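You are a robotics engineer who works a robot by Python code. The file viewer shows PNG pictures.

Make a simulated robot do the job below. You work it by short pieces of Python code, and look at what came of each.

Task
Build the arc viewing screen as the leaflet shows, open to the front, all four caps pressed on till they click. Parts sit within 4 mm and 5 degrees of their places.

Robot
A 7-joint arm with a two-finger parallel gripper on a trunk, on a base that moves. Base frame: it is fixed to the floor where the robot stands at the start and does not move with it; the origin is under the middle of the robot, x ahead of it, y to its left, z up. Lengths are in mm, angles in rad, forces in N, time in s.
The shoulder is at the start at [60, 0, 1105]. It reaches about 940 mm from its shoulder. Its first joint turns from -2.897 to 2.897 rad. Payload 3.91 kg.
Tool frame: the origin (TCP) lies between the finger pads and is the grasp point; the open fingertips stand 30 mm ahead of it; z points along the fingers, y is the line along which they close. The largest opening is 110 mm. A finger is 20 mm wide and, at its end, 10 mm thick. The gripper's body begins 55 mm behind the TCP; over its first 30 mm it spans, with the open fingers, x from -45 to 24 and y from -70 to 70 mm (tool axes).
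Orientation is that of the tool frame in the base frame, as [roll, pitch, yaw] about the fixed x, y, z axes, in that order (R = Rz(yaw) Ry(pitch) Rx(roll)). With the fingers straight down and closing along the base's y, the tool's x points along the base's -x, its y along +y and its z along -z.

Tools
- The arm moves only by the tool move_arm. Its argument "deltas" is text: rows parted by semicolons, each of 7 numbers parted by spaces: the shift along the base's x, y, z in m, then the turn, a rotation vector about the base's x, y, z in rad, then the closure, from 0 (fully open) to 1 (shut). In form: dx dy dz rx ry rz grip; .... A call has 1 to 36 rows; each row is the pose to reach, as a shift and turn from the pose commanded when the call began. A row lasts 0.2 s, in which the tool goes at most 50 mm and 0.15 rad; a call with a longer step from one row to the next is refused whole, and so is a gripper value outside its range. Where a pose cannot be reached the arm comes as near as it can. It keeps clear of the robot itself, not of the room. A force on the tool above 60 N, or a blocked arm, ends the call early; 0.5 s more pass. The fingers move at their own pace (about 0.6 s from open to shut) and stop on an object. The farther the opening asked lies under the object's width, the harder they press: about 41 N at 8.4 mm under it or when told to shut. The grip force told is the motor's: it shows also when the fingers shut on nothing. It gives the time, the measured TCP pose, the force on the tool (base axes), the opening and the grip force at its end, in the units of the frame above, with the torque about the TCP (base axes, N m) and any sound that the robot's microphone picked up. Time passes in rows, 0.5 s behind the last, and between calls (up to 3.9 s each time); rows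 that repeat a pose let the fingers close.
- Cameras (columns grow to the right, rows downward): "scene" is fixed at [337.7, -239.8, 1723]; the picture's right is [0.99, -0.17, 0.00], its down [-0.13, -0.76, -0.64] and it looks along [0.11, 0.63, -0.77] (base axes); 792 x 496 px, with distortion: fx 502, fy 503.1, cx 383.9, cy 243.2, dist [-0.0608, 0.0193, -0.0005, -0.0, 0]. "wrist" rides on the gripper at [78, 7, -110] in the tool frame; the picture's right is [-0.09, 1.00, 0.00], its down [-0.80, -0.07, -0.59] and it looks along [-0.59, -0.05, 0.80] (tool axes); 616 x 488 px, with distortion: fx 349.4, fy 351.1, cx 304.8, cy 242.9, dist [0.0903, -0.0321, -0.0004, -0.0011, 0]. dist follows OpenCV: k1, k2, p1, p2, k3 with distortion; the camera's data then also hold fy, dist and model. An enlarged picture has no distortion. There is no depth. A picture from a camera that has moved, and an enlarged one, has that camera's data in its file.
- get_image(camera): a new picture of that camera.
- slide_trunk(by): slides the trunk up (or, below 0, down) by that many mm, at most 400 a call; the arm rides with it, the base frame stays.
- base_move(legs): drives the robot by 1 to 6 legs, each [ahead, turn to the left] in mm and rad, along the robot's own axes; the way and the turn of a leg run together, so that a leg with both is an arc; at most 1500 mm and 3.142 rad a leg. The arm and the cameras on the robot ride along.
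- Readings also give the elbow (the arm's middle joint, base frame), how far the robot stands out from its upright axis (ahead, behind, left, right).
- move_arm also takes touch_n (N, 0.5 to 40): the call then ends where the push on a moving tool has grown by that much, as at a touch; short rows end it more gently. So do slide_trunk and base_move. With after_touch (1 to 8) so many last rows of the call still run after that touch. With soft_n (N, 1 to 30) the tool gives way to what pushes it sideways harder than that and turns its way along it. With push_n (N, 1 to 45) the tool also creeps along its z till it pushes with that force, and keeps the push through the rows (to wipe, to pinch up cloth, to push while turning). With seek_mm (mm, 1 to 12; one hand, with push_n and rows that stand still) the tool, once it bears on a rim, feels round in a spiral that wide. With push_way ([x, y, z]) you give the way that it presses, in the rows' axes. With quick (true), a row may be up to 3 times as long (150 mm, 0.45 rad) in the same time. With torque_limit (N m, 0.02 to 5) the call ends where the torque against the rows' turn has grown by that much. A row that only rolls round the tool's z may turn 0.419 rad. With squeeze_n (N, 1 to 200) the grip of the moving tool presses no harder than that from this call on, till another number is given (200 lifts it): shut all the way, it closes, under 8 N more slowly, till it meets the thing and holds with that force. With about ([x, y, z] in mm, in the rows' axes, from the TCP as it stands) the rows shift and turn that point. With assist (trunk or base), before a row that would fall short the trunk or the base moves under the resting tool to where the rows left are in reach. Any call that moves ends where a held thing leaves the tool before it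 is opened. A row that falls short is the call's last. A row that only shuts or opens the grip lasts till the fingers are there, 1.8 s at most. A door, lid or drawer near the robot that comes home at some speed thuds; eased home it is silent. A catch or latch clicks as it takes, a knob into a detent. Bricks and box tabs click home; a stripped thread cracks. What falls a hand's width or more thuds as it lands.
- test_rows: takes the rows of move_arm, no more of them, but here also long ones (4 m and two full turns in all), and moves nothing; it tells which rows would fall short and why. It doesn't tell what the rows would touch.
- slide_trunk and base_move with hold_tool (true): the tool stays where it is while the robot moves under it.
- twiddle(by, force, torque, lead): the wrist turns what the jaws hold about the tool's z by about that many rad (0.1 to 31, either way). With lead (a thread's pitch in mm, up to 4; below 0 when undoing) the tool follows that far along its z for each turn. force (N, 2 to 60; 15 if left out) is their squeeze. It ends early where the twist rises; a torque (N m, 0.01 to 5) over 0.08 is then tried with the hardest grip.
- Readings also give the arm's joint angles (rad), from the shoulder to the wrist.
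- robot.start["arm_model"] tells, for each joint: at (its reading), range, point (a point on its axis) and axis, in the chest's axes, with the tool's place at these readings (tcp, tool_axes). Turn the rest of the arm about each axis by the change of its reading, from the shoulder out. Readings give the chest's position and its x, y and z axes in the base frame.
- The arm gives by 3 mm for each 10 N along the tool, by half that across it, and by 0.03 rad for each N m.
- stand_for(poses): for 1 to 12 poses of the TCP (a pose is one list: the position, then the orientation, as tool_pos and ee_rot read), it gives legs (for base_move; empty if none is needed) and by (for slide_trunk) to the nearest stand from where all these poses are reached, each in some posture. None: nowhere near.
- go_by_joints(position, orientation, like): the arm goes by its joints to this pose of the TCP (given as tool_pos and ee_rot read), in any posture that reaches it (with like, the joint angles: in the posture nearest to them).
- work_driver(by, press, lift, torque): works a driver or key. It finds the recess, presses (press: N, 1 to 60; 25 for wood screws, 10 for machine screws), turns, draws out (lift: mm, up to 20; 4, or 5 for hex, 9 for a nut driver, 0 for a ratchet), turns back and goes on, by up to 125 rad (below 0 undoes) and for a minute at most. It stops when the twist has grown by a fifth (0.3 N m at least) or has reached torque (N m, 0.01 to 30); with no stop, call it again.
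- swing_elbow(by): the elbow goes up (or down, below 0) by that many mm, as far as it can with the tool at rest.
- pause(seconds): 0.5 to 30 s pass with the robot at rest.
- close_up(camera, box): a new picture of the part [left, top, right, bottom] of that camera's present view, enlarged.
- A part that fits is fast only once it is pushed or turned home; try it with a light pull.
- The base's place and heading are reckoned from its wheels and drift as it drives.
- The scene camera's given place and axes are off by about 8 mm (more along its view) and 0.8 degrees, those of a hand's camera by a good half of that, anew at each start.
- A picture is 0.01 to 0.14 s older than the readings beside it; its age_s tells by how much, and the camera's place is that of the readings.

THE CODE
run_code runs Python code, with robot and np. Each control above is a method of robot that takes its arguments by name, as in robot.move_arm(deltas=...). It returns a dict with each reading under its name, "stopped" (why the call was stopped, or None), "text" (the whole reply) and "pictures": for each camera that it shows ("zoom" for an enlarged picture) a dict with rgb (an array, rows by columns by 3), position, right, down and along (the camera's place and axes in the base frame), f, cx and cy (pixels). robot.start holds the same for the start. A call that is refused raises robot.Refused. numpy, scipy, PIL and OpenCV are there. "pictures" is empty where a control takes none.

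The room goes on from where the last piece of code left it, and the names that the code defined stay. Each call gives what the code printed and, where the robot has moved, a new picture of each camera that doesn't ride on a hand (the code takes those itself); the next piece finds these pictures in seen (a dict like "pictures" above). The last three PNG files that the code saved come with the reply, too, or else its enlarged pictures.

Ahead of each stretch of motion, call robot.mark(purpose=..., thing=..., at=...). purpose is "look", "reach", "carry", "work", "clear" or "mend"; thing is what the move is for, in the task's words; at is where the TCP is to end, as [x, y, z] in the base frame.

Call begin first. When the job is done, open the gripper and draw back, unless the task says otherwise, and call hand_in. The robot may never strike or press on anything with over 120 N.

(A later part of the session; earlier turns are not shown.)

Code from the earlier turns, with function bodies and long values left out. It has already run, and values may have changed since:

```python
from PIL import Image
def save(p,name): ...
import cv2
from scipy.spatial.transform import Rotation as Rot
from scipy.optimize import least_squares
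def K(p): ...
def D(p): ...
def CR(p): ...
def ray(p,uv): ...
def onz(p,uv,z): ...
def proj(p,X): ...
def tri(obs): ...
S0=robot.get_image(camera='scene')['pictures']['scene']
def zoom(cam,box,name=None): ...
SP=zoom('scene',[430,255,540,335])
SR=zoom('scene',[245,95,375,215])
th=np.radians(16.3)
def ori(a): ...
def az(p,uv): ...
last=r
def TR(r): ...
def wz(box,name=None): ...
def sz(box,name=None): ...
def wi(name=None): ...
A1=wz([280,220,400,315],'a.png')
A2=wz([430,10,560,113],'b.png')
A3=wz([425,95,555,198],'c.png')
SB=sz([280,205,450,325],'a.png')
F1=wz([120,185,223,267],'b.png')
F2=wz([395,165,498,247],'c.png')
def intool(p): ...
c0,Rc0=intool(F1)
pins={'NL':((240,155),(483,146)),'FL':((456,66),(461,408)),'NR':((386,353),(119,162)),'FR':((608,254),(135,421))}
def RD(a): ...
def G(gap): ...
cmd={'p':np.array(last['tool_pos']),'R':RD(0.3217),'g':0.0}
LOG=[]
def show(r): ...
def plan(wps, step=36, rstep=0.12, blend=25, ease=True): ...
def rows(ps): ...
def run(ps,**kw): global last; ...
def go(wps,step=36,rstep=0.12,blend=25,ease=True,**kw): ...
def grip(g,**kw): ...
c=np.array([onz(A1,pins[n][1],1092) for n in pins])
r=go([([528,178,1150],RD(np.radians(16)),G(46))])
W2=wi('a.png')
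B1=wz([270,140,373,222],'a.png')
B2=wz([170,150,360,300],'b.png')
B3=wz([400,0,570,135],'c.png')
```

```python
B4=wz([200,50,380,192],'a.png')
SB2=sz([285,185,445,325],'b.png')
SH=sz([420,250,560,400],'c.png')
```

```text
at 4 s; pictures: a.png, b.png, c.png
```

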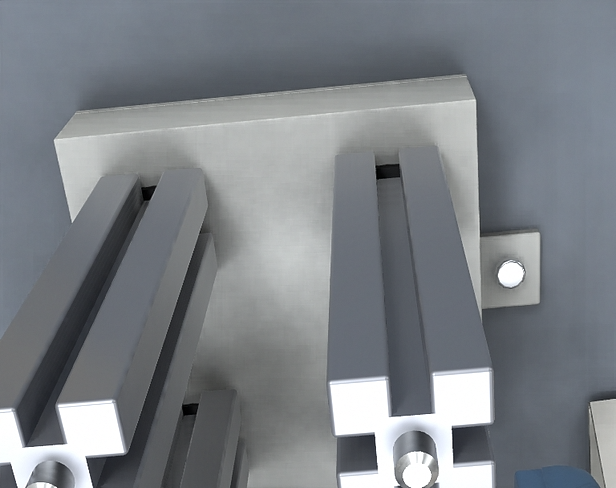

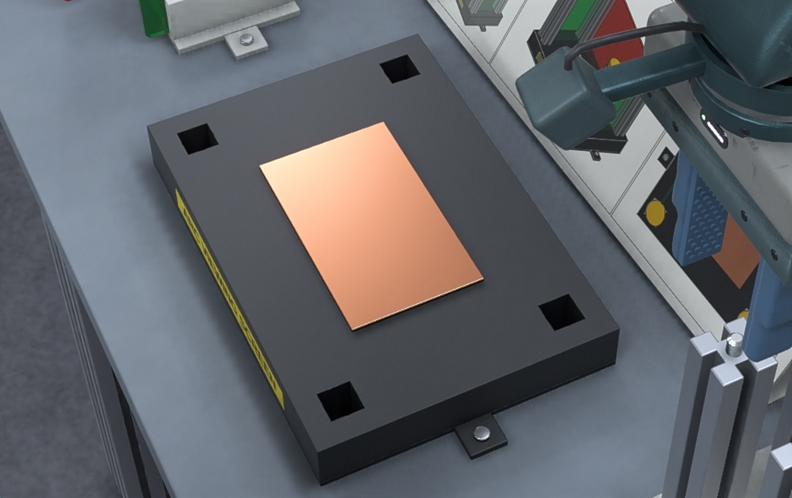

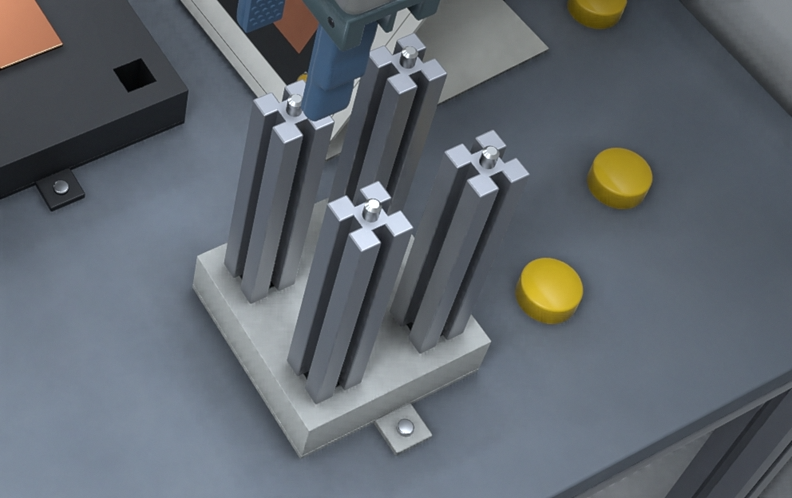

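```python
Rn=np.array([[-0.088,0.996,0.002],[-0.801,-0.070,-0.594],[-0.592,-0.053,0.804]]).T
u_,s_,vt_=np.linalg.svd(Rn);Rn=u_@vt_;cn=np.array([77,7.7,-109.5])
PAR={} # name:(init,sigma)
def par(n,v,s): PAR[n]=(float(v),float(s))
for i in range(3):
    par(f'sc{i}',0,12);par(f'sr{i}',0,0.016);par(f'wc{i}',0,5);par(f'wr{i}',0,0.008)
for n,v,s in [('zt',918,30),('Px',400,50),('Py',385,50),('Pz',950,30),('Pa',th,.1),('PA',83,20),('PB',125,20),('hx',62,20),('hy',100,20),('hs',10,5),
  ('Hx',575,50),('Hy',165,50),('Ha',th,.1),('Hp',32,10),('Hz',945,30),('HA',55,20),('HB',55,20),('pw',14,5),('pz',1078,30),('pinz',1090,30),('cA',38,20),('cB',60,20),('cz',952,30),('fd',0.5,1),('fw',10,1)]: par(n,v,s)
def fr(x,y,a,du,dv,z): return np.array([x+du*np.cos(a)-dv*np.sin(a),y+du*np.sin(a)+dv*np.cos(a),z])
def plate(su,sv,top=True): return lambda q:fr(q['Px'],q['Py'],q['Pa'],su*q['PA'],sv*q['PB'],q['Pz'] if top else q['zt'])
def copper(su,sv): return lambda q:fr(q['Px'],q['Py'],q['Pa'],su*q['cA'],sv*q['cB'],q['cz'])
def hole(a,b,su=0,sv=0): return lambda q:fr(q['Px'],q['Py'],q['Pa'],a*q['hx']+su*q['hs'],b*q['hy']+sv*q['hs'],q['Pz'])
def post(a,b,su=0,sv=0): return lambda q:fr(q['Hx'],q['Hy'],q['Ha'],a*q['Hp']+su*q['pw'],b*q['Hp']+sv*q['pw'],q['pz'] if su else q['pinz'])
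def holder(su,sv,top=True): return lambda q:fr(q['Hx'],q['Hy'],q['Ha'],su*q['HA'],sv*q['HB'],q['Hz'] if top else q['zt'])
OBS=[];STOP={}
def stopid(p):
    k=tuple(np.round(p['position'],1))
    if k not in STOP:
        i=len(STOP)
        # tool pose: mean of the reading and of what the camera's place implies
        R2=CR(p)@Rn.T;R=Rot.from_matrix([R2,p['tR']]).mean().as_matrix()
        t=(p['tp']+(p['position']-R2@cn))/2
        STOP[k]=(i,t,R)
        for j in range(3): par(f't{i}_{j}',0,0.8);par(f'r{i}_{j}',0,0.002)
    return STOP[k]
def vec(q,n): return np.array([q[f'{n}{j}'] for j in range(3)])
def toolpose(p,q):
    i,t,R=stopid(p);return t+vec(q,f't{i}_'),Rot.from_rotvec(vec(q,f'r{i}_')).as_matrix()@R
def campose(p,q):
    if p['cam']=='s': return p['position']+vec(q,'sc'),Rot.from_rotvec(vec(q,'sr')).as_matrix()@CR(p)
    t,R=toolpose(p,q);return t+R@(cn+vec(q,'wc')),R@Rot.from_rotvec(vec(q,'wr')).as_matrix()@Rn
def ob(p,uv,f,s=1.2,tool=None):
    if p['cam']=='w': stopid(p)
    n=cv2.undistortPoints(np.array([[uv]],float),K(p),D(p))[0,0];OBS.append((p,n,f,s,tool,uv))
Q4=[(-1,-1),(-1,1),(1,1),(1,-1)]
def ob4(p,uvs,f,s=1.2):
    for uv,sg in zip(uvs,Q4):
        if uv: ob(p,uv,f(*sg),s)
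from functools import partial as pt
def resid(q):
    cache={};out=[]
    for p,n,f,s,tool,uv in OBS:
        k=(p['cam'],tuple(p['position']))
        if k not in cache: cache[k]=campose(p,q)
        o,R=cache[k];X=f(q)
        if tool is not None:
            t,Rt=toolpose(tool,q);X=t+Rt@X
        c=R.T@(X-o);out.append((c[:2]/c[2]-n)*p['f']/s)
    return np.array(out)
Q={}
def solve(verbose=True):
    global Q,SD
    ns=list(PAR);m=np.array([PAR[n][0] for n in ns]);sg=np.array([PAR[n][1] for n in ns])
    x0=(np.array([Q.get(n,PAR[n][0]) for n in ns])-m)/sg
    def F(x): return np.r_[resid(dict(zip(ns,m+x*sg))).ravel(),x]
    s=least_squares(F,x0,method='lm');Q=dict(zip(ns,m+s.x*sg));C=np.linalg.inv(s.jac.T@s.jac);SD=dict(zip(ns,np.sqrt(np.diag(C))*sg))
    R=resid(Q);print('rms',np.sqrt((R**2).mean()),'worst',[(OBS[i][5],np.round(R[i],1)) for i in np.argsort(-np.abs(R).max(1))[:5]])
    if verbose: print(' '.join(f"{n}={Q[n]:.4g}±{SD[n]:.2g}" if abs(Q[n])<100 else f"{n}={Q[n]:.1f}±{SD[n]:.2g}" for n in ns if not (n[0] in 'tr' and n[1].isdigit())))
def cal(p):
    o,R=campose(p,Q);d=dict(p);d['position']=o;d['right'],d['down'],d['along']=R.T;return d
ob4(A1,[(37,67),(194,61),(197,186),(48,191)],pt(post,-1,-1));ob4(A1,[(398,51),(559,45),(548,171),(393,177)],pt(post,-1,1))
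ob4(A1,[(62,335),(202,329),(205,431),(68,436)],pt(post,1,-1));ob4(A1,[(386,322),(528,317),(519,419),(382,424)],pt(post,1,1))
PN={'NL':(-1,1),'FL':(1,1),'NR':(-1,-1),'FR':(1,-1)}
for n,(a,b) in pins.items(): ob(SP,a,post(*PN[n]));ob(A1,b,post(*PN[n]))
ob4(B1,[(156,136),(443,113),(448,364),(181,385)],pt(post,-1,1),2);ob(B1,(311,301),post(-1,1),2)
ob4(B2,[(54,72),(206,59),None,(94,202)],pt(post,-1,-1));ob(B2,(137,161),post(-1,-1))
ob4(B2,[(437,327),(569,318),(572,417),(446,425)],pt(post,1,1));ob(B2,(508,404),post(1,1));ob(B2,(287,437),post(1,-1,1,1))
for k,l in {(-1,1):[(218,240),(161,157),(259,118),(314,199)],(1,1):[(433,148),(374,68),(468,30),(527,108)],(-1,-1):[(363,443),(301,351),(400,309),(463,399)],(1,-1):[(588,339),(522,253),(616,212),(682,297)]}.items(): ob4(SP,l,pt(post,*k))
ob(A2,(269,46),plate(-1,-1));ob(A2,(208,32),plate(-1,-1,False));ob4(A2,[(319,119),(413,113),(387,215),(296,220)],pt(hole,-1,-1));ob(A2,(503,281),copper(-1,-1))
ob4(A3,[(202,314),(277,310),(259,378),(186,381)],pt(hole,1,-1));ob(A3,(85,375),plate(1,-1,False));ob(A3,(413,237),copper(1,-1))
ob4(B3,[(247,308),(328,302),(311,382),(233,389)],pt(hole,1,-1));ob(B3,(172,446),plate(1,-1));ob(B3,(133,408),plate(1,-1,False));ob(B3,(472,207),copper(1,-1))
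ob4(SB2,[(317,450),(147,126),(418,34),(619,328)],plate);ob(SB2,(322,485),plate(-1,-1,False));ob(SB2,(615,364),plate(1,-1,False))
for k,l in {(-1,1):[(188,155),(177,133),(207,123),(218,144)],(1,1):[(393,83),(380,62),(407,53),(421,74)],(1,-1):[(554,331),(539,304),(569,293),(585,319)],(-1,-1):[(331,422),(317,393),(350,380),(364,409)]}.items(): ob4(SB2,l,pt(hole,*k))
ob4(SB2,[(352,328),(260,166),(385,122),(484,279)],copper)
ob(B4,(54,139),holder(-1,-1));ob(B4,(476,98),holder(-1,1));ob(B4,(76,111),holder(-1,-1,False));ob(B4,(466,74),holder(-1,1,False))
ob(SH,(195,258),holder(-1,1));ob(SH,(305,430),holder(-1,-1));ob(SH,(491,342),holder(1,-1));ob(SH,(304,458),holder(-1,-1,False));ob(SH,(193,286),holder(-1,1,False))
def fing(sx,sy,gap): return lambda q:np.array([sx*q['fw'],sy*(gap/2+q['fd']),30.])
solve()
nf=len(OBS)
ob(F1,(303,105),fing(1,-1,110),5,F1);ob(F1,(376,316),fing(-1,-1,110),5,F1);ob(F2,(185,110),fing(1,1,110),5,F1);ob(F2,(155,333),fing(-1,1,110),5,F1)
ob(B2,(233,155),fing(1,-1,46),3,B2);ob(B2,(258,273),fing(-1,-1,46),3,B2);ob(B1,(481,293),fing(1,1,46),5,B2)
solve()
print(post(-1,1)(Q),toolpose(B1,Q)[0])
```

```text
rms 1.1131430733292993 worst [((503, 281), array([-1. ,  5.1])), ((472, 207), array([-0.2,  4.3])), ((260, 166), array([3.6, 3.4])), ((385, 122), array([2.4, 3.5])), ((259, 118), array([-3.4, -0.3]))]
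sc0=0.2015±5 sr0=0.007073±0.0015 wc0=-0.5761±4.6 wr0=-0.006729±0.0017 sc1=-8.5±5.2 sr1=-0.009187±0.0014 wc1=0.7122±4.6 wr1=0.009374±0.002 sc2=0.9558±5.5 sr2=-0.005089±0.0059 wc2=-5.306±4.3 wr2=-0.00339±0.0058 zt=874.0±5.6 Px=410.0±5.1 Py=430.1±5.6 Pz=909.3±5.5 Pa=0.2868±0.0059 PA=93.15±0.75 PB=133.3±1.1 hx=68.97±0.55 hy=109.1±0.9 hs=10.07±0.098 Hx=589.0±4.8 Hy=174.4±4.8 Ha=0.2836±0.0059 Hp=33.58±0.27 Hz=906.4±5.5 HA=59.63±0.55 HB=58.98±0.5 pw=14.63±0.12 pz=1064.3±4.8 pinz=1074.7±4.7 cA=41.6±0.36 cB=67.01±0.61 cz=908.0±5.5 fd=0.5±1 fw=10±1
rms 1.0806969150881334 worst [((503, 281), array([-1. ,  5.1])), ((472, 207), array([-0.2,  4.3])), ((260, 166), array([3.6, 3.4])), ((385, 122), array([2.4, 3.4])), ((259, 118), array([-3.4, -0.3]))]
sc0=-5.569±2 sr0=0.007013±0.0015 wc0=5.723±0.75 wr0=-0.006751±0.0016 sc1=-9.858±3.2 sr1=-0.009068±0.0014 wc1=1.578±0.43 wr1=0.009593±0.0019 sc2=-4.695±3.6 sr2=-0.003753±0.0034 wc2=0.7012±1.2 wr2=-0.004718±0.0031 zt=867.7±3.7 Px=403.3±1.3 Py=429.3±2.6 Pz=903.0±3.4 Pa=0.2881±0.0035 PA=93.21±0.74 PB=133.4±1.1 hx=69.01±0.55 hy=109.1±0.88 hs=10.07±0.097 Hx=582.8±1.7 Hy=173.6±0.78 Ha=0.285±0.0034 Hp=33.6±0.26 Hz=900.1±3.4 HA=59.69±0.54 HB=59.03±0.49 pw=14.64±0.12 pz=1058.2±2.3 pinz=1068.6±2.2 cA=41.63±0.36 cB=67.06±0.61 cz=901.7±3.5 fd=0.977±0.38 fw=9.713±0.19
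[ 541.086  196.434 1068.553] [ 527.713  179.583 1150.992]
at 4 s; pictures: none, as the robot has not moved
```

```python
cmd['p']=np.array([527.8,179.3,1150.8])
X=post(-1,1)(Q);th=0.285
robot.mark(purpose='reach',thing='post',at=[X[0],X[1],1044])
r=go([([X[0],X[1],1115],RD(th)),([X[0],X[1],1044],)],step=25,blend=12)
W3=wi('a.png');print(intool(W3)[0])
C1=wz([225,215,385,342],'b.png')
SC=sz([420,240,520,340],'c.png')
```

```text
t 5.5 pos [541.1, 194.9, 1042.3] rot [3.14, 0.002, -2.859] F [0.1, 0.5, -0.2] T [0.0, -0.01, -0.01] gap 46.1 gf 0.1 stopped: None
  | joints allow a turn about the tool's z of: [4.014, -4.014]
  cmd [ 541.086  196.434 1044.   ] rot err deg [ 0.12  -0.084 -0.138]
[  77.551    7.761 -109.243]
at 5 s; pictures: scene, a.png, b.png, c.png
```

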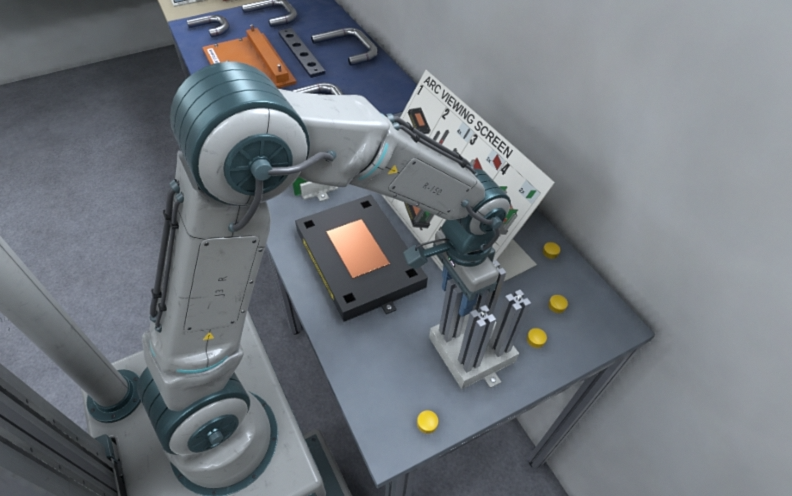

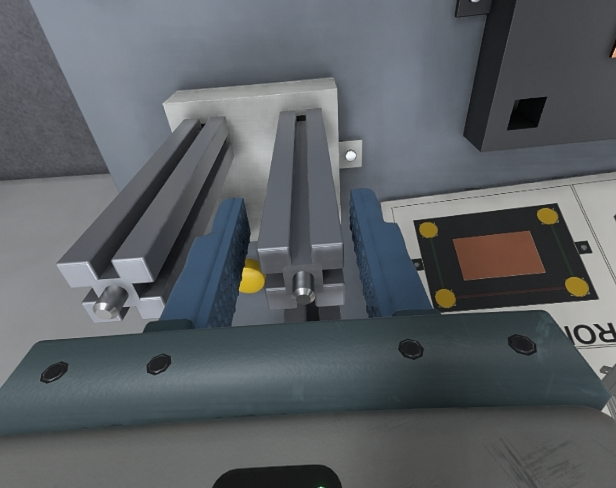

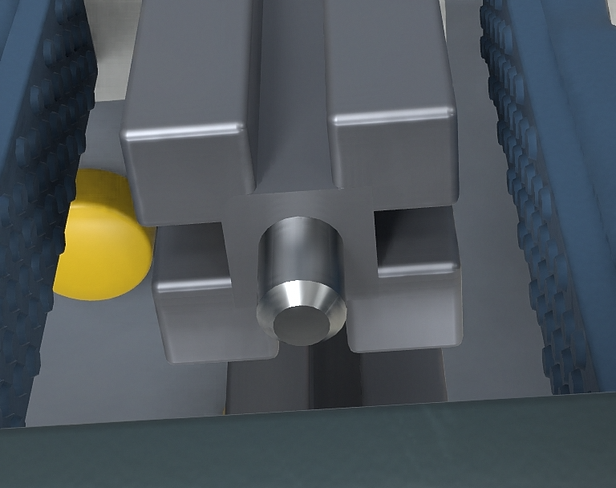

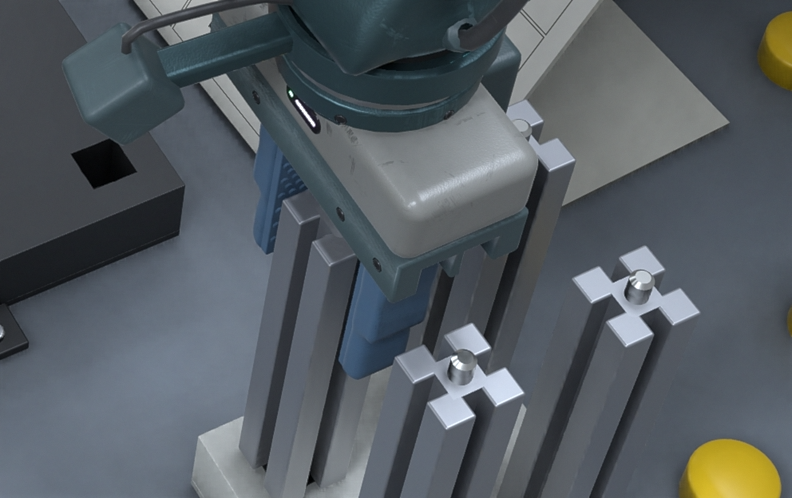

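```python
C2=wz([450,50,590,161],'a.png')
C3=wz([45,235,175,338],'b.png')
C4=wz([155,50,375,224],'c.png')
```

```text
at 5 s; pictures: a.png, b.png, c.png
```

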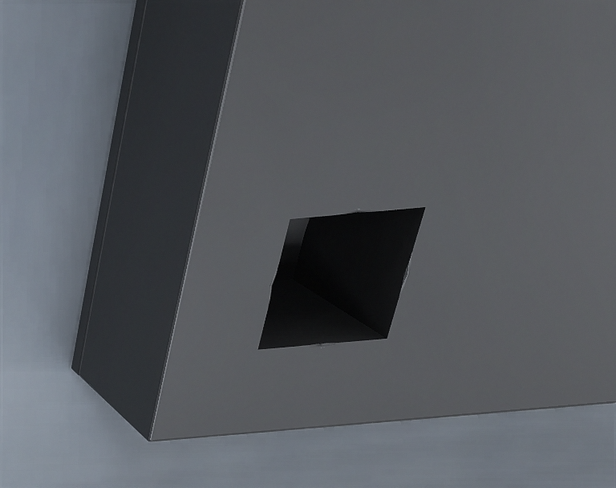

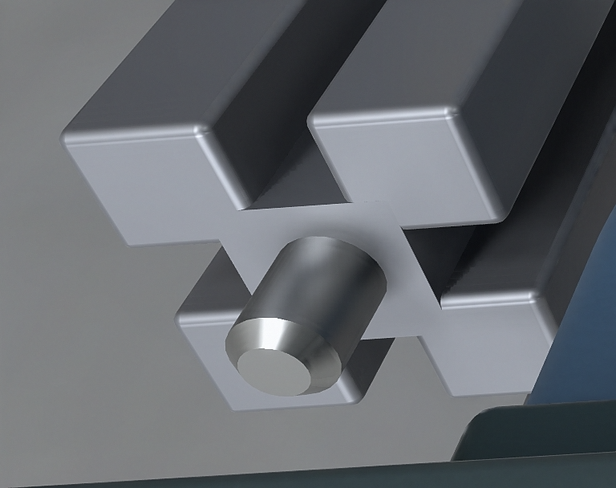

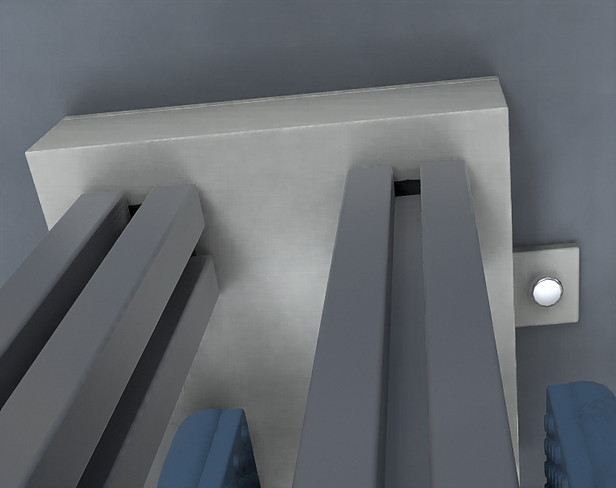

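```python
ob4(C1,[(121,133),(457,108),(464,345),(167,363)],pt(post,-1,1),3);ob(C1,(302,325),post(-1,1),2)
ob4(C2,[(290,219),(426,207),(387,337),(258,349)],pt(hole,1,-1));ob(C2,(149,440),plate(1,-1));ob(C2,(71,368),plate(1,-1,False))
ob4(C3,[(60,136),(453,108),None,(233,411)],pt(post,-1,-1),3);ob(C3,(274,372),post(-1,-1),2)
ob(C4,(25,152),holder(-1,-1));ob(C4,(508,107),holder(-1,1));ob(C4,(66,116),holder(-1,-1,False));ob(C4,(497,76),holder(-1,1,False))
ob(C4,(243,408),fing(1,-1,46),3,C4);ob(C4,(546,385),fing(1,1,46),3,C4)
OBS[:]=[o for o in OBS if o[5] not in [(503,281),(472,207),(260,166),(385,122),(413,237),(352,328),(484,279)]]
solve()
t,R=toolpose(C1,Q);print(post(-1,1)(Q),t,R.T@(post(-1,1)(Q)-t),np.degrees(Rot.from_matrix(R@RD(Q['Ha']).T).as_rotvec()))
for k,(i,t,R) in STOP.items(): print(i,t,vec(Q,f't{i}_'),vec(Q,f'r{i}_'))
for k in Q4: print(k,hole(*k)(Q))
```

```text
rms 0.7789204627306401 worst [((259, 118), array([-3.4, -0.2])), ((304, 458), array([-3.2,  0.5])), ((468, 30), array([-3. ,  0.4])), ((305, 430), array([2.8, 1. ])), ((433, 148), array([ 2.7, -1. ]))]
sc0=-7.044±1.9 sr0=0.00413±0.0013 wc0=5.573±0.69 wr0=-0.006824±0.0013 sc1=-10.74±2.3 sr1=-0.008908±0.0014 wc1=1.53±0.37 wr1=0.009951±0.0017 sc2=0.1768±2.7 sr2=-0.005429±0.0032 wc2=0.8408±1.1 wr2=-0.005073±0.0029 zt=861.4±2.3 Px=403.9±1.2 Py=432.8±1.6 Pz=897.2±2.1 Pa=0.2859±0.0033 PA=94.35±0.48 PB=134.3±0.71 hx=69.79±0.35 hy=109.6±0.59 hs=10.21±0.068 Hx=584.2±1.1 Hy=174.2±0.57 Ha=0.2851±0.0032 Hp=33.87±0.17 Hz=896.1±2.1 HA=59.88±0.38 HB=59.66±0.32 pw=14.74±0.077 pz=1055.9±1.5 pinz=1066.4±1.5 cA=38±20 cB=60±20 cz=952.0±30 fd=0.9155±0.33 fw=9.704±0.18
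[ 542.128  197.165 1066.36 ] [ 540.826  194.628 1042.539] [ -2.018   2.139 -23.81 ] [ 0.193 -0.093 -0.132]
0 [ 445.17   101.45  1225.755] [-0.102  0.312 -0.305] [-0.001  0.001 -0.   ]
1 [ 527.794  179.978 1150.321] [0.115 0.053 0.084] [ 0.    -0.     0.001]
2 [ 540.811  194.96  1042.174] [ 0.015 -0.332  0.365] [ 0.001 -0.    -0.   ]
(-1, -1) [367.888 307.969 897.18 ]
(-1, 1) [306.047 518.314 897.18 ]
(1, 1) [439.955 557.683 897.18 ]
(1, -1) [501.797 347.338 897.18 ]
at 5 s; pictures: none, as the robot has not moved
```

```python
cmd['p']=np.array([540.9,195.1,1043.0]);cmd['R']=Rot.from_rotvec(np.radians([0.14,-0.07,-0.03])).as_matrix()@RD(th)
X=post(-1,1)(Q);X[2]=1043
r=run([(X,RD(th),G(40)),(X,RD(th),1.0)])
```

```text
t 6.3 pos [540.8, 199.3, 1044.2] rot [-3.134, -0.002, -2.861] F [-0.3, -0.3, 0.2] T [0.04, -0.04, -0.05] gap 29.9 gf 40.9 stopped: None
  | joints allow a turn about the tool's z of: [4.014, -4.014]
  cmd [ 542.128  197.165 1043.   ] rot err deg [-0.45  -0.011 -0.252]
at 6 s; pictures: scene
```

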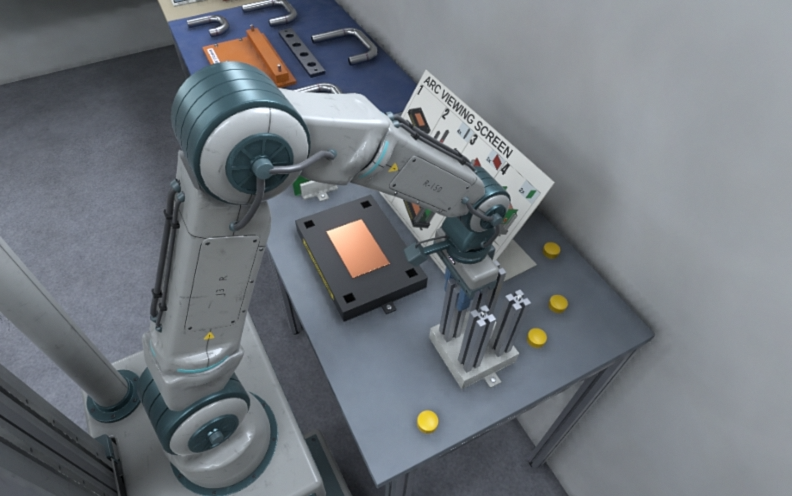

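```python
Z=np.array([0,0,1.]);U=np.array([np.cos(th),np.sin(th),0]);V=np.array([-np.sin(th),np.cos(th),0])
def atz(X,z): return np.array([X[0],X[1],z],float)
H=hole(1,1)(Q)
robot.mark(purpose='carry',thing='post',at=list(atz(H,1043)))
r=go([(atz(X,1108),),(atz(H,1104),),(atz(H,1086),)],step=32,blend=22)
print(r['joint angles'],r['chest position'])
W4=wi('a.png');print(intool(W4)[0])
D1=wz([250,70,353,152],'b.png')
SD1=sz([340,170,400,220],'c.png')
```

```text
t 10.0 pos [439.3, 559.1, 1088.0] rot [-3.139, 0.001, -2.859] F [-0.5, -0.3, -1.8] T [-0.01, -0.02, 0.02] gap 29.9 gf 41.1 stopped: None
  | joints allow a turn about the tool's z of: [2.793, -4.189]
  cmd [ 439.955  557.683 1086.   ] rot err deg [-0.127 -0.097 -0.138]
[-0.688, 0.63, 0.049, 1.328, -0.033, 1.183, 0.78] [82.6, 28.9, 1105.4]
[  76.616    7.313 -109.196]
at 10 s; pictures: scene, a.png, b.png, c.png
```

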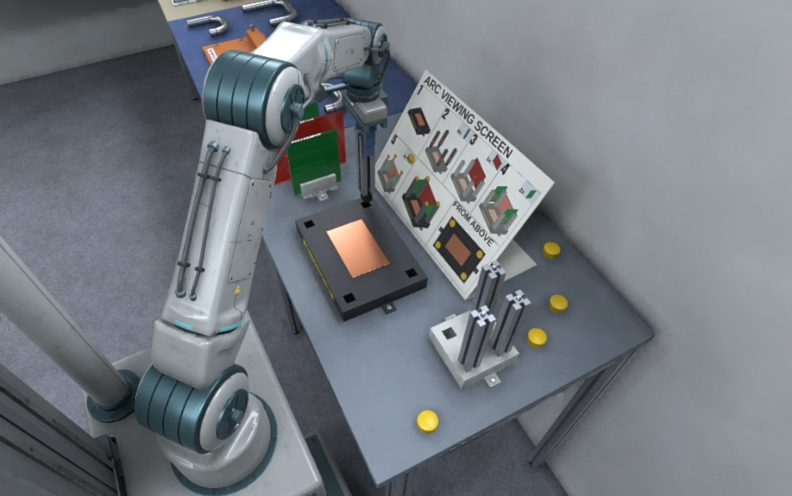

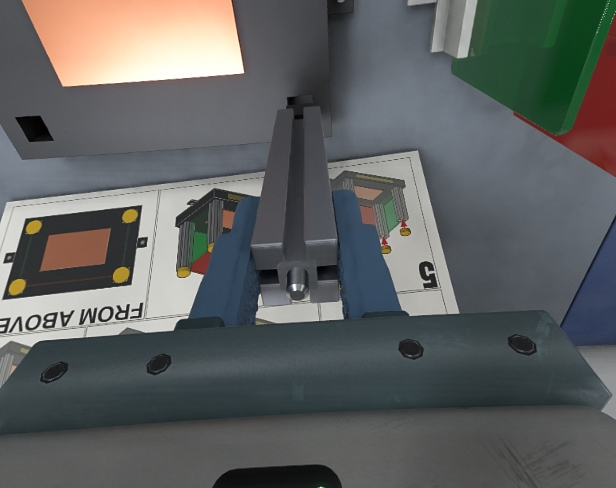

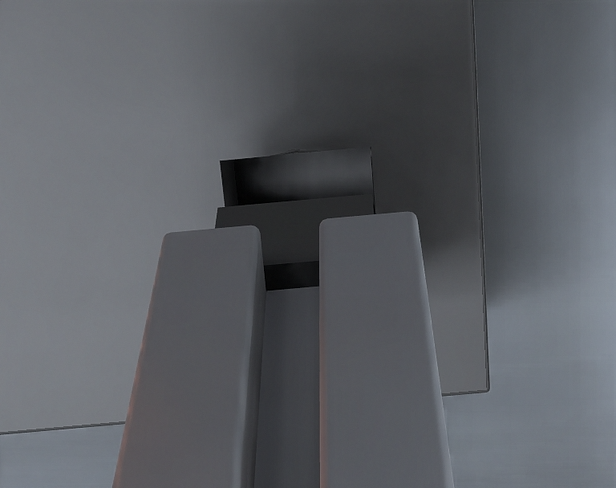

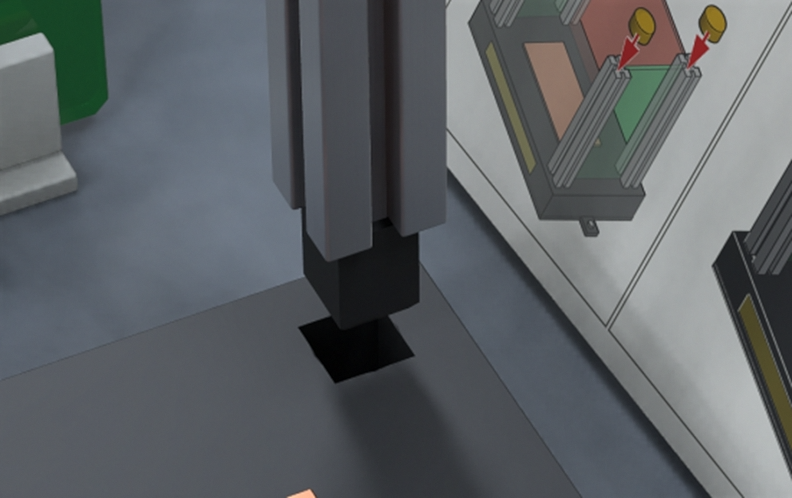

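```python
def gam(p,name,g=0.55):
    Image.fromarray((255*(p['rgb']/255.)**g).astype(np.uint8)).save(name)
D2=wz([0,95,103,177],'a.png');gam(SD1,'b.png');D3=wz([400,0,616,180],'c.png')
def freesq(n,X,hw):
    for k,v,s in [('x',X[0],10),('y',X[1],10),('z',X[2],20),('a',th,.05),('w',hw,1)]: par(n+k,v,s)
    return lambda su=0,sv=0:(lambda q:fr(q[n+'x'],q[n+'y'],q[n+'a'],su*q[n+'w'],sv*q[n+'w'],q[n+'z']))
pg=freesq('g1',atz(H,915),10)
ob4(SD1,[(335,383),(298,327),None,(415,355)],pt(hole,1,1));ob4(SD1,[(341,329),(303,273),None,(419,302)],pg)
ob4(D1,[(220,160),(372,147),None,None],pt(hole,1,1));ob4(D1,[(218,208),(373,194),None,None],pg);ob(D1,(490,391),plate(1,1))
solve();d=pg()(Q)-hole(1,1)(Q);print(d@U,d@V,d[2],toolpose(D1,Q)[0])
```

```text
rms 0.755287754754351 worst [((259, 118), array([-3.4, -0.2])), ((304, 458), array([-3.2,  0.5])), ((468, 30), array([-3. ,  0.4])), ((305, 430), array([2.8, 1. ])), ((433, 148), array([ 2.7, -1. ]))]
sc0=-6.921±1.6 sr0=0.00448±0.0013 wc0=5.635±0.68 wr0=-0.006857±0.0013 sc1=-12.27±1.5 sr1=-0.009173±0.0013 wc1=1.381±0.32 wr1=0.00963±0.0017 sc2=1.345±1.9 sr2=-0.003742±0.0021 wc2=0.8704±1.1 wr2=-0.006733±0.0021 zt=860.6±1.5 Px=403.2±0.87 Py=433.5±0.7 Pz=896.4±1.5 Pa=0.288±0.0021 PA=94.57±0.25 PB=134.7±0.34 hx=69.94±0.18 hy=110.0±0.29 hs=10.24±0.046 Hx=584.4±0.9 Hy=174.5±0.51 Ha=0.2868±0.0021 Hp=33.96±0.094 Hz=895.3±1.5 HA=60.02±0.31 HB=59.8±0.2 pw=14.78±0.049 pz=1055.5±1.3 pinz=1066.0±1.2 cA=38±20 cB=60±20 cz=952.0±30 fd=0.9112±0.33 fw=9.712±0.18 g1x=440.6±1 g1y=559.1±0.87 g1z=913.2±1.4 g1a=0.2879±0.0087 g1w=10.03±0.086
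1.552012165928356 -0.08533620401332012 16.776132736000136 [ 439.866  558.927 1087.644]
at 10 s; pictures: a.png, b.png, c.png
```

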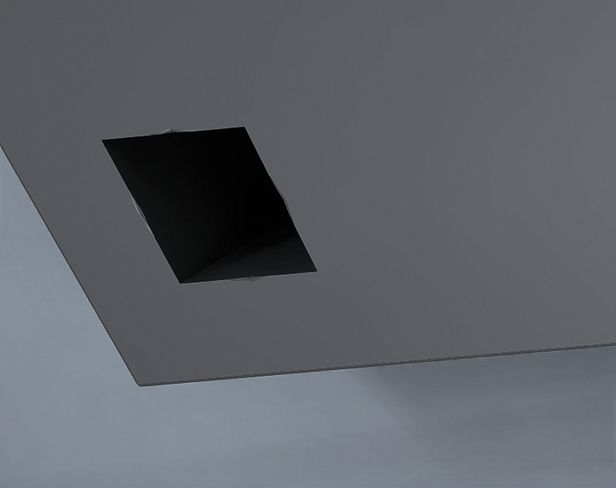

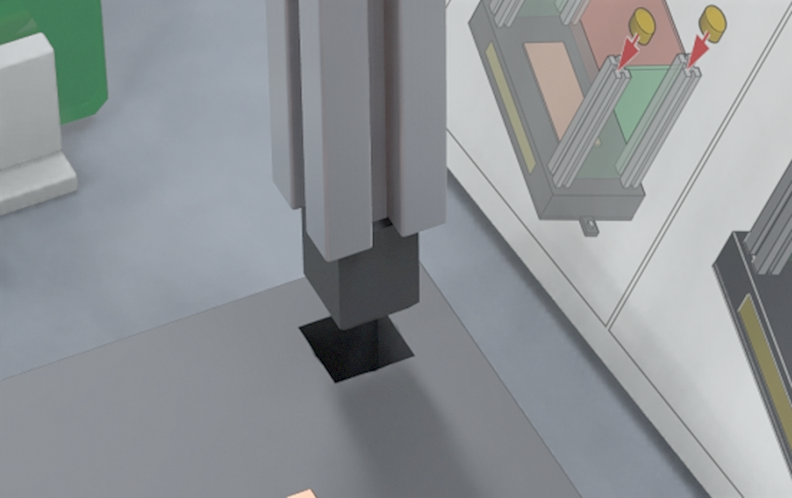

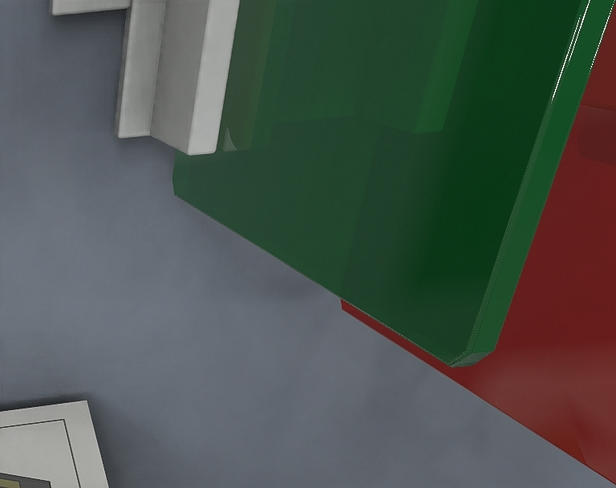

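```python
ob4(D2,[(102,140),(245,127),(317,271),(180,283)],pt(hole,1,-1));ob(D2,(139,386),plate(1,-1))
solve(False);d=pg()(Q)-hole(1,1)(Q);print(d@U,d@V,d[2])
P=cmd['p']-atz(d,0)
r=go([(atz(P,1076),),(atz(P,1038),)],step=5,blend=3,touch_n=8)
```

```text
rms 0.7456388116614656 worst [((259, 118), array([-3.4, -0.2])), ((304, 458), array([-3.2,  0.5])), ((468, 30), array([-3. ,  0.4])), ((305, 430), array([2.8, 1. ])), ((433, 148), array([ 2.7, -1. ]))]
1.5607499160511205 -0.09405029188610849 16.76567378191328
t 12.9 pos [438.8, 558.1, 1044.9] rot [-3.139, 0.001, -2.859] F [-0.4, -0.3, 1.4] T [0.03, -0.03, -0.04] gap 29.9 gf 40.9 stopped: stopped in row 11: the force on the tool changed by as much as was asked; the commanded pose now lies on the row's line, as far along as the tool got
  | joints allow a turn about the tool's z of: [2.793, -4.363]
  | stopped in row 11: the force on the tool changed by as much as was asked; the commanded pose now lies on the row's line, as far along as the tool got
  cmd [ 438.8  558.1 1044.9] rot err deg [-0.127 -0.097 -0.138]
at 13 s; pictures: scene
```

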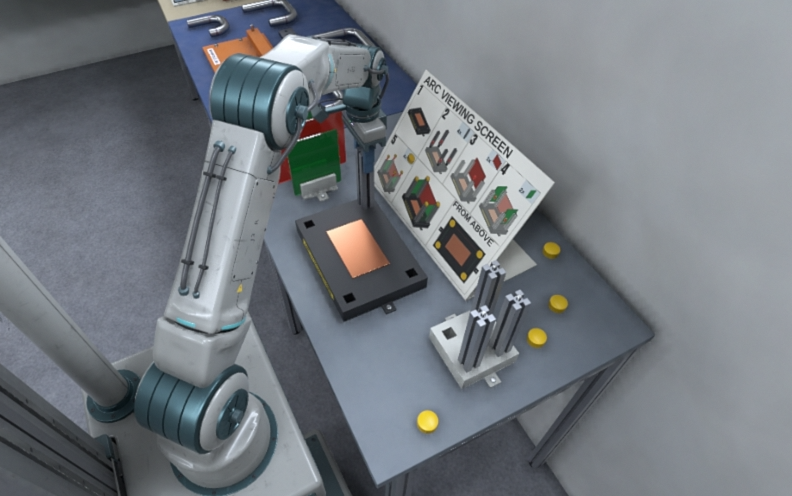

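```python
cmd['p']=atz(P,1044.0);PLACED={(1,1):P.copy()};print(P-hole(1,1)(Q))
gam(sz([340,175,400,220]),'a.png');gam(wz([250,70,353,152]),'b.png');E1=wi('c.png');print(E1['position'],intool(E1)[0])
```

```text
[ -0.594  -1.427 189.412]
[ 362.9  543.7 1152.6] [  76.797    7.056 -107.796]
at 13 s; pictures: a.png, b.png, c.png
```

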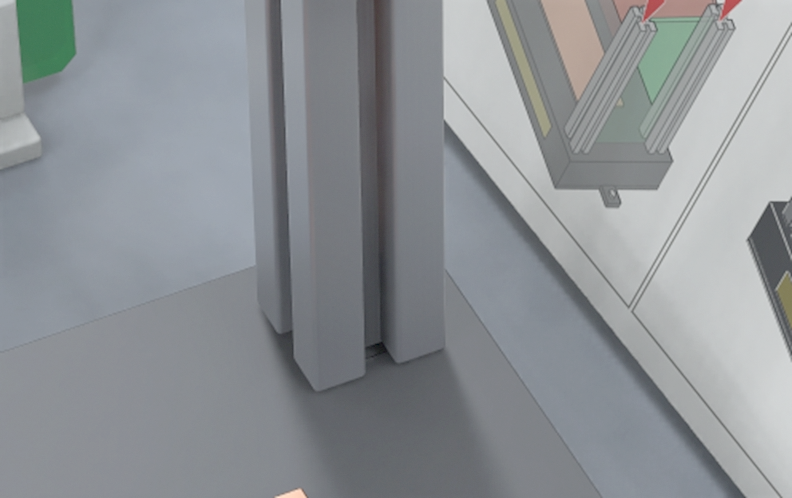

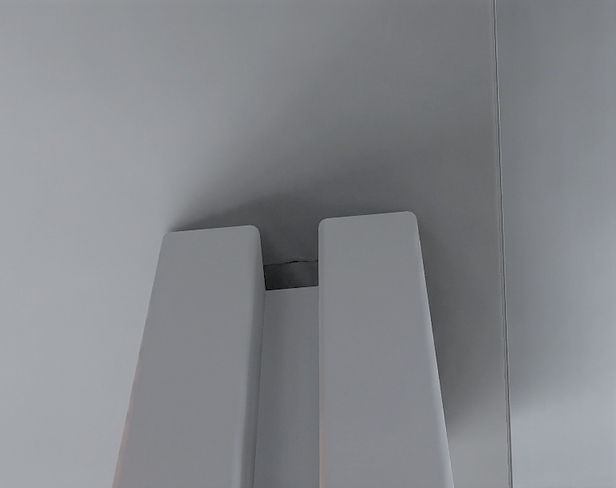

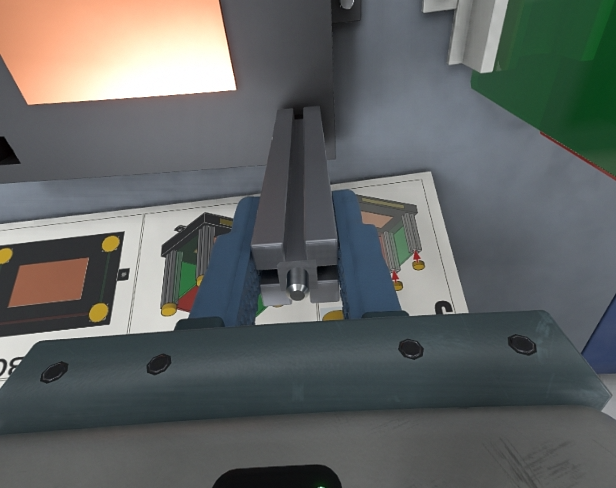

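```python
p=sz([340,175,400,220]);print(proj(cal(p),hole(1,1)(Q)-14.8*U-14.8*V))
def run(ps,**kw):
    global last
    p0=cmd['p'].copy()
    r=robot.move_arm(deltas=rows(ps),**kw);last=r
    cmd['p'],cmd['R'],cmd['g']=ps[-1][0].copy(),ps[-1][1].copy(),ps[-1][2]
    if r['stopped']:
        m=np.array(r['tool_pos'],float);pts=[p0]+[p[0] for p in ps];best=None
        for a,b in zip(pts[:-1],pts[1:]):
            L=(b-a)@(b-a);f=0 if L<1e-9 else np.clip((m-a)@(b-a)/L,0,1);c=a+f*(b-a)
            if best is None or np.linalg.norm(c-m)<np.linalg.norm(best-m): best=c
        cmd['p']=best if "row's line" in r['stopped'] else m
    elif 'push_n' in kw or 'soft_n' in kw: cmd['p']=np.array(r['tool_pos'],float)
    if Rot.from_matrix(TR(r)@cmd['R'].T).magnitude()>0.03: cmd['R']=TR(r)
    LOG.append((cmd['p'].copy(),cmd['R'].copy(),r['tool_pos'],r['ee_rot']))
    show(r);print('  cmd',cmd['p'],'rot err deg',np.degrees(Rot.from_matrix(TR(r)@cmd['R'].T).as_rotvec()));return r
robot.mark(purpose='clear',thing='post',at=list(atz(P,1120)))
grip(G(46))
X=atz(post(-1,-1)(Q),1043)+np.array([0,-0.7,0])
robot.mark(purpose='reach',thing='post',at=list(X))
r=go([(atz(P,1128),),(atz(X,1128),),(X,)],step=38,blend=25)
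E2=wz([225,215,385,342],'a.png');E3=wz([155,50,375,224],'b.png')
```

```text
[[317.269 391.548]]
t 13.5 pos [437.4, 557.9, 1043.0] rot [-3.139, 0.001, -2.859] F [-0.3, 0.8, 0.5] T [0.0, 0.0, 0.01] gap 45.7 gf 0.0 stopped: None
  | mean force: [0.18, -0.12, 0.47]
  | joints allow a turn about the tool's z of: [2.793, -4.363]
  cmd [ 438.431  557.334 1044.   ] rot err deg [-0.127 -0.097 -0.138]
t 17.6 pos [561.5, 133.3, 1042.9] rot [-3.14, -0.003, -2.86] F [0.2, 0.2, 0.1] T [0.0, 0.0, 0.01] gap 45.7 gf 0.0 stopped: None
  | joints allow a turn about the tool's z of: [4.014, -3.84]
  cmd [ 561.493  131.582 1043.   ] rot err deg [-0.136  0.14  -0.195]
at 18 s; pictures: scene, a.png, b.png
```

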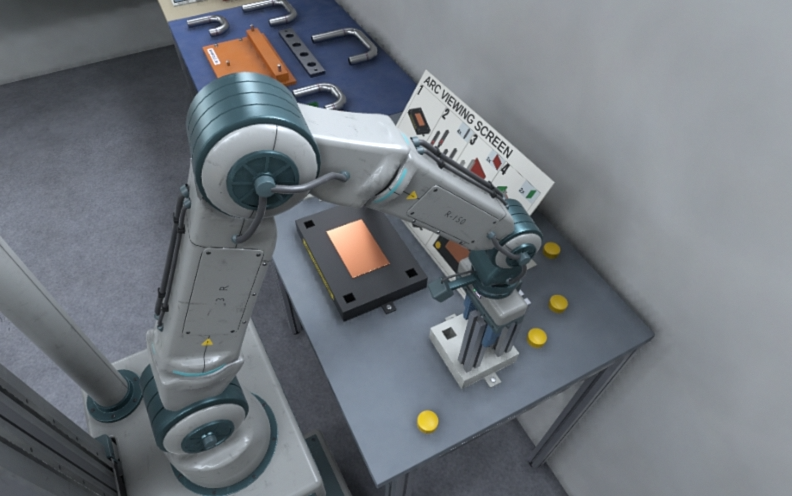

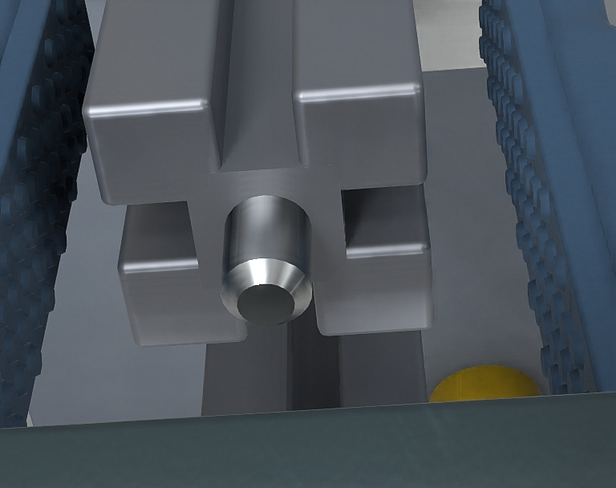

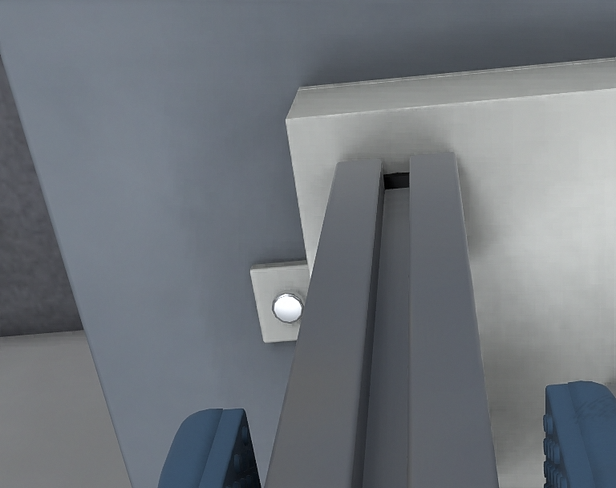

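```python
def tray(p,uv):
    n=cv2.undistortPoints(np.array([[uv]],float),K(p),D(p))[0,0]
    return cn+vec(Q,'wc'),Rot.from_rotvec(vec(Q,'wr')).as_matrix()@Rn@np.array([n[0],n[1],1])
def tpl(p,uv,ax,val):
    o,d=tray(p,uv);return o+d*(val-o[ax])/d[ax]
e=tpl(E2,(265,305),2,-23);print(e,[tpl(E2,q,2,-12.5) for q in [(83,111),(423,83),(433,327),(135,346)]])
X=X+RD(th)@atz(e,0)
r=run([(X,RD(th),G(40)),(X,RD(th),1.0)])
assert 28<r['finger_gap']<31
H=hole(-1,1)(Q)+np.array([-0.3,-1.3,0])
robot.mark(purpose='carry',thing='post',at=list(atz(H,1044)))
r=go([(atz(X,1108),),(atz(H,1104),),(atz(H,1084),)],step=34,blend=22)
D1=wz([250,70,353,152]);gam(D1,'a.png')
SD1=sz([282,192,342,242]);gam(SD1,'b.png');W5=wi('c.png')
```

```text
[ -0.01   -0.932 -23.   ] [array([ 14.613, -15.744, -12.5  ]), array([ 15.089,  14.11 , -12.5  ]), array([-14.583,  14.18 , -12.5  ]), array([-14.686, -15.74 , -12.5  ])]
t 18.5 pos [561.3, 132.7, 1041.5] rot [-3.14, -0.003, -2.86] F [-1.3, 0.5, 0.3] T [0.01, 0.0, 0.02] gap 30.0 gf 40.9 stopped: None
  | joints allow a turn about the tool's z of: [4.014, -3.84]
  cmd [ 561.764  130.69  1043.   ] rot err deg [-0.136  0.14  -0.195]
t 22.6 pos [307.0, 518.6, 1082.7] rot [-3.14, -0.001, -2.86] F [0.2, 0.2, -2.0] T [-0.03, 0.01, -0.01] gap 30.0 gf 41.0 stopped: None
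  | joints allow a turn about the tool's z of: [2.967, -4.887]
  cmd [ 304.641  517.723 1084.   ] rot err deg [-0.104  0.03  -0.195]
at 23 s; pictures: scene, a.png, b.png, c.png
```

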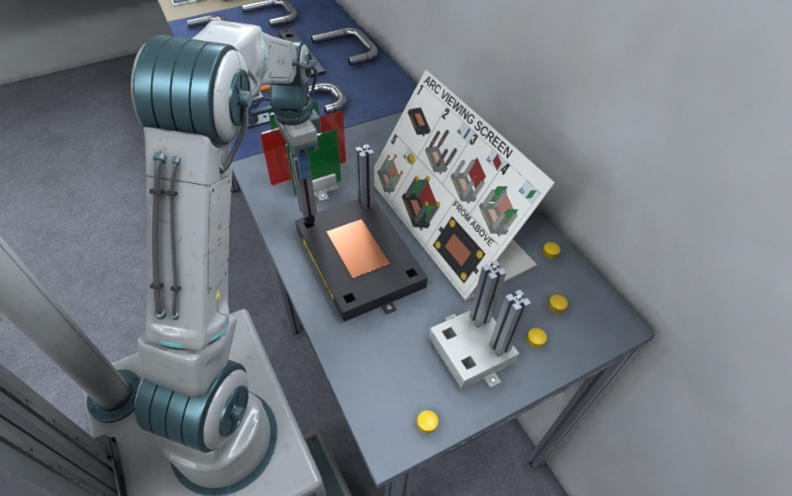

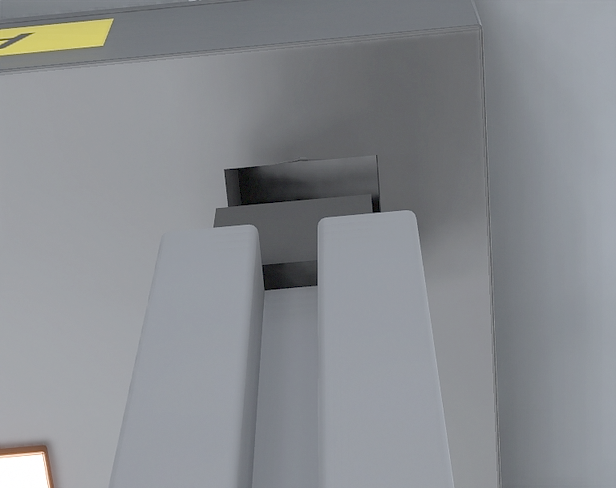

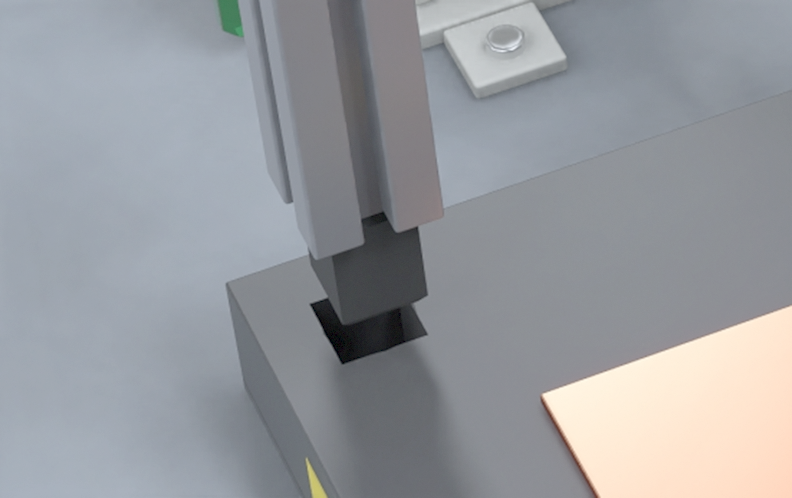

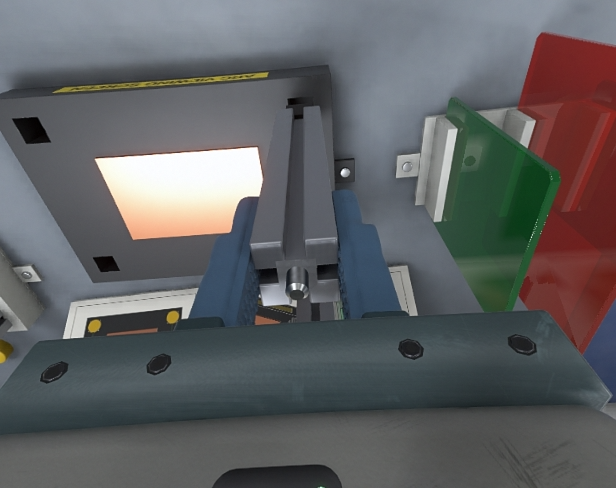

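```python
D2=wz([0,100,140,290],'a.png');PV1=wz([410,80,600,230],'b.png');PV2=wz([470,215,616,345],'c.png');PV3=wz([490,20,616,130])
pg=freesq('g2',atz(H,912),10)
ob4(SD1,[(342,363),(310,304),None,(428,335)],pt(hole,-1,1));ob4(SD1,[(344,325),(311,265),None,(428,297)],pg)
ob4(D1,[(224,169),(377,155),None,None],pt(hole,-1,1));ob4(D1,[(216,208),(371,194),None,None],pg);ob(D1,(483,24),plate(-1,1));ob(SD1,(226,283),plate(-1,1))
solve(False);d=pg()(Q)-hole(-1,1)(Q);print(d@U,d@V,d[2],Q['g2a'],toolpose(D1,Q)[0])
```

```text
rms 0.7360414613074996 worst [((259, 118), array([-3.5, -0.2])), ((304, 458), array([-3.1,  0.5])), ((468, 30), array([-3. ,  0.4])), ((305, 430), array([2.9, 1. ])), ((433, 148), array([ 2.7, -1. ]))]
1.326054391587571 -1.0849703836821853 13.025537323520552 0.2831142032362392 [ 306.895  518.596 1082.232]
at 23 s; pictures: a.png, b.png, c.png
```

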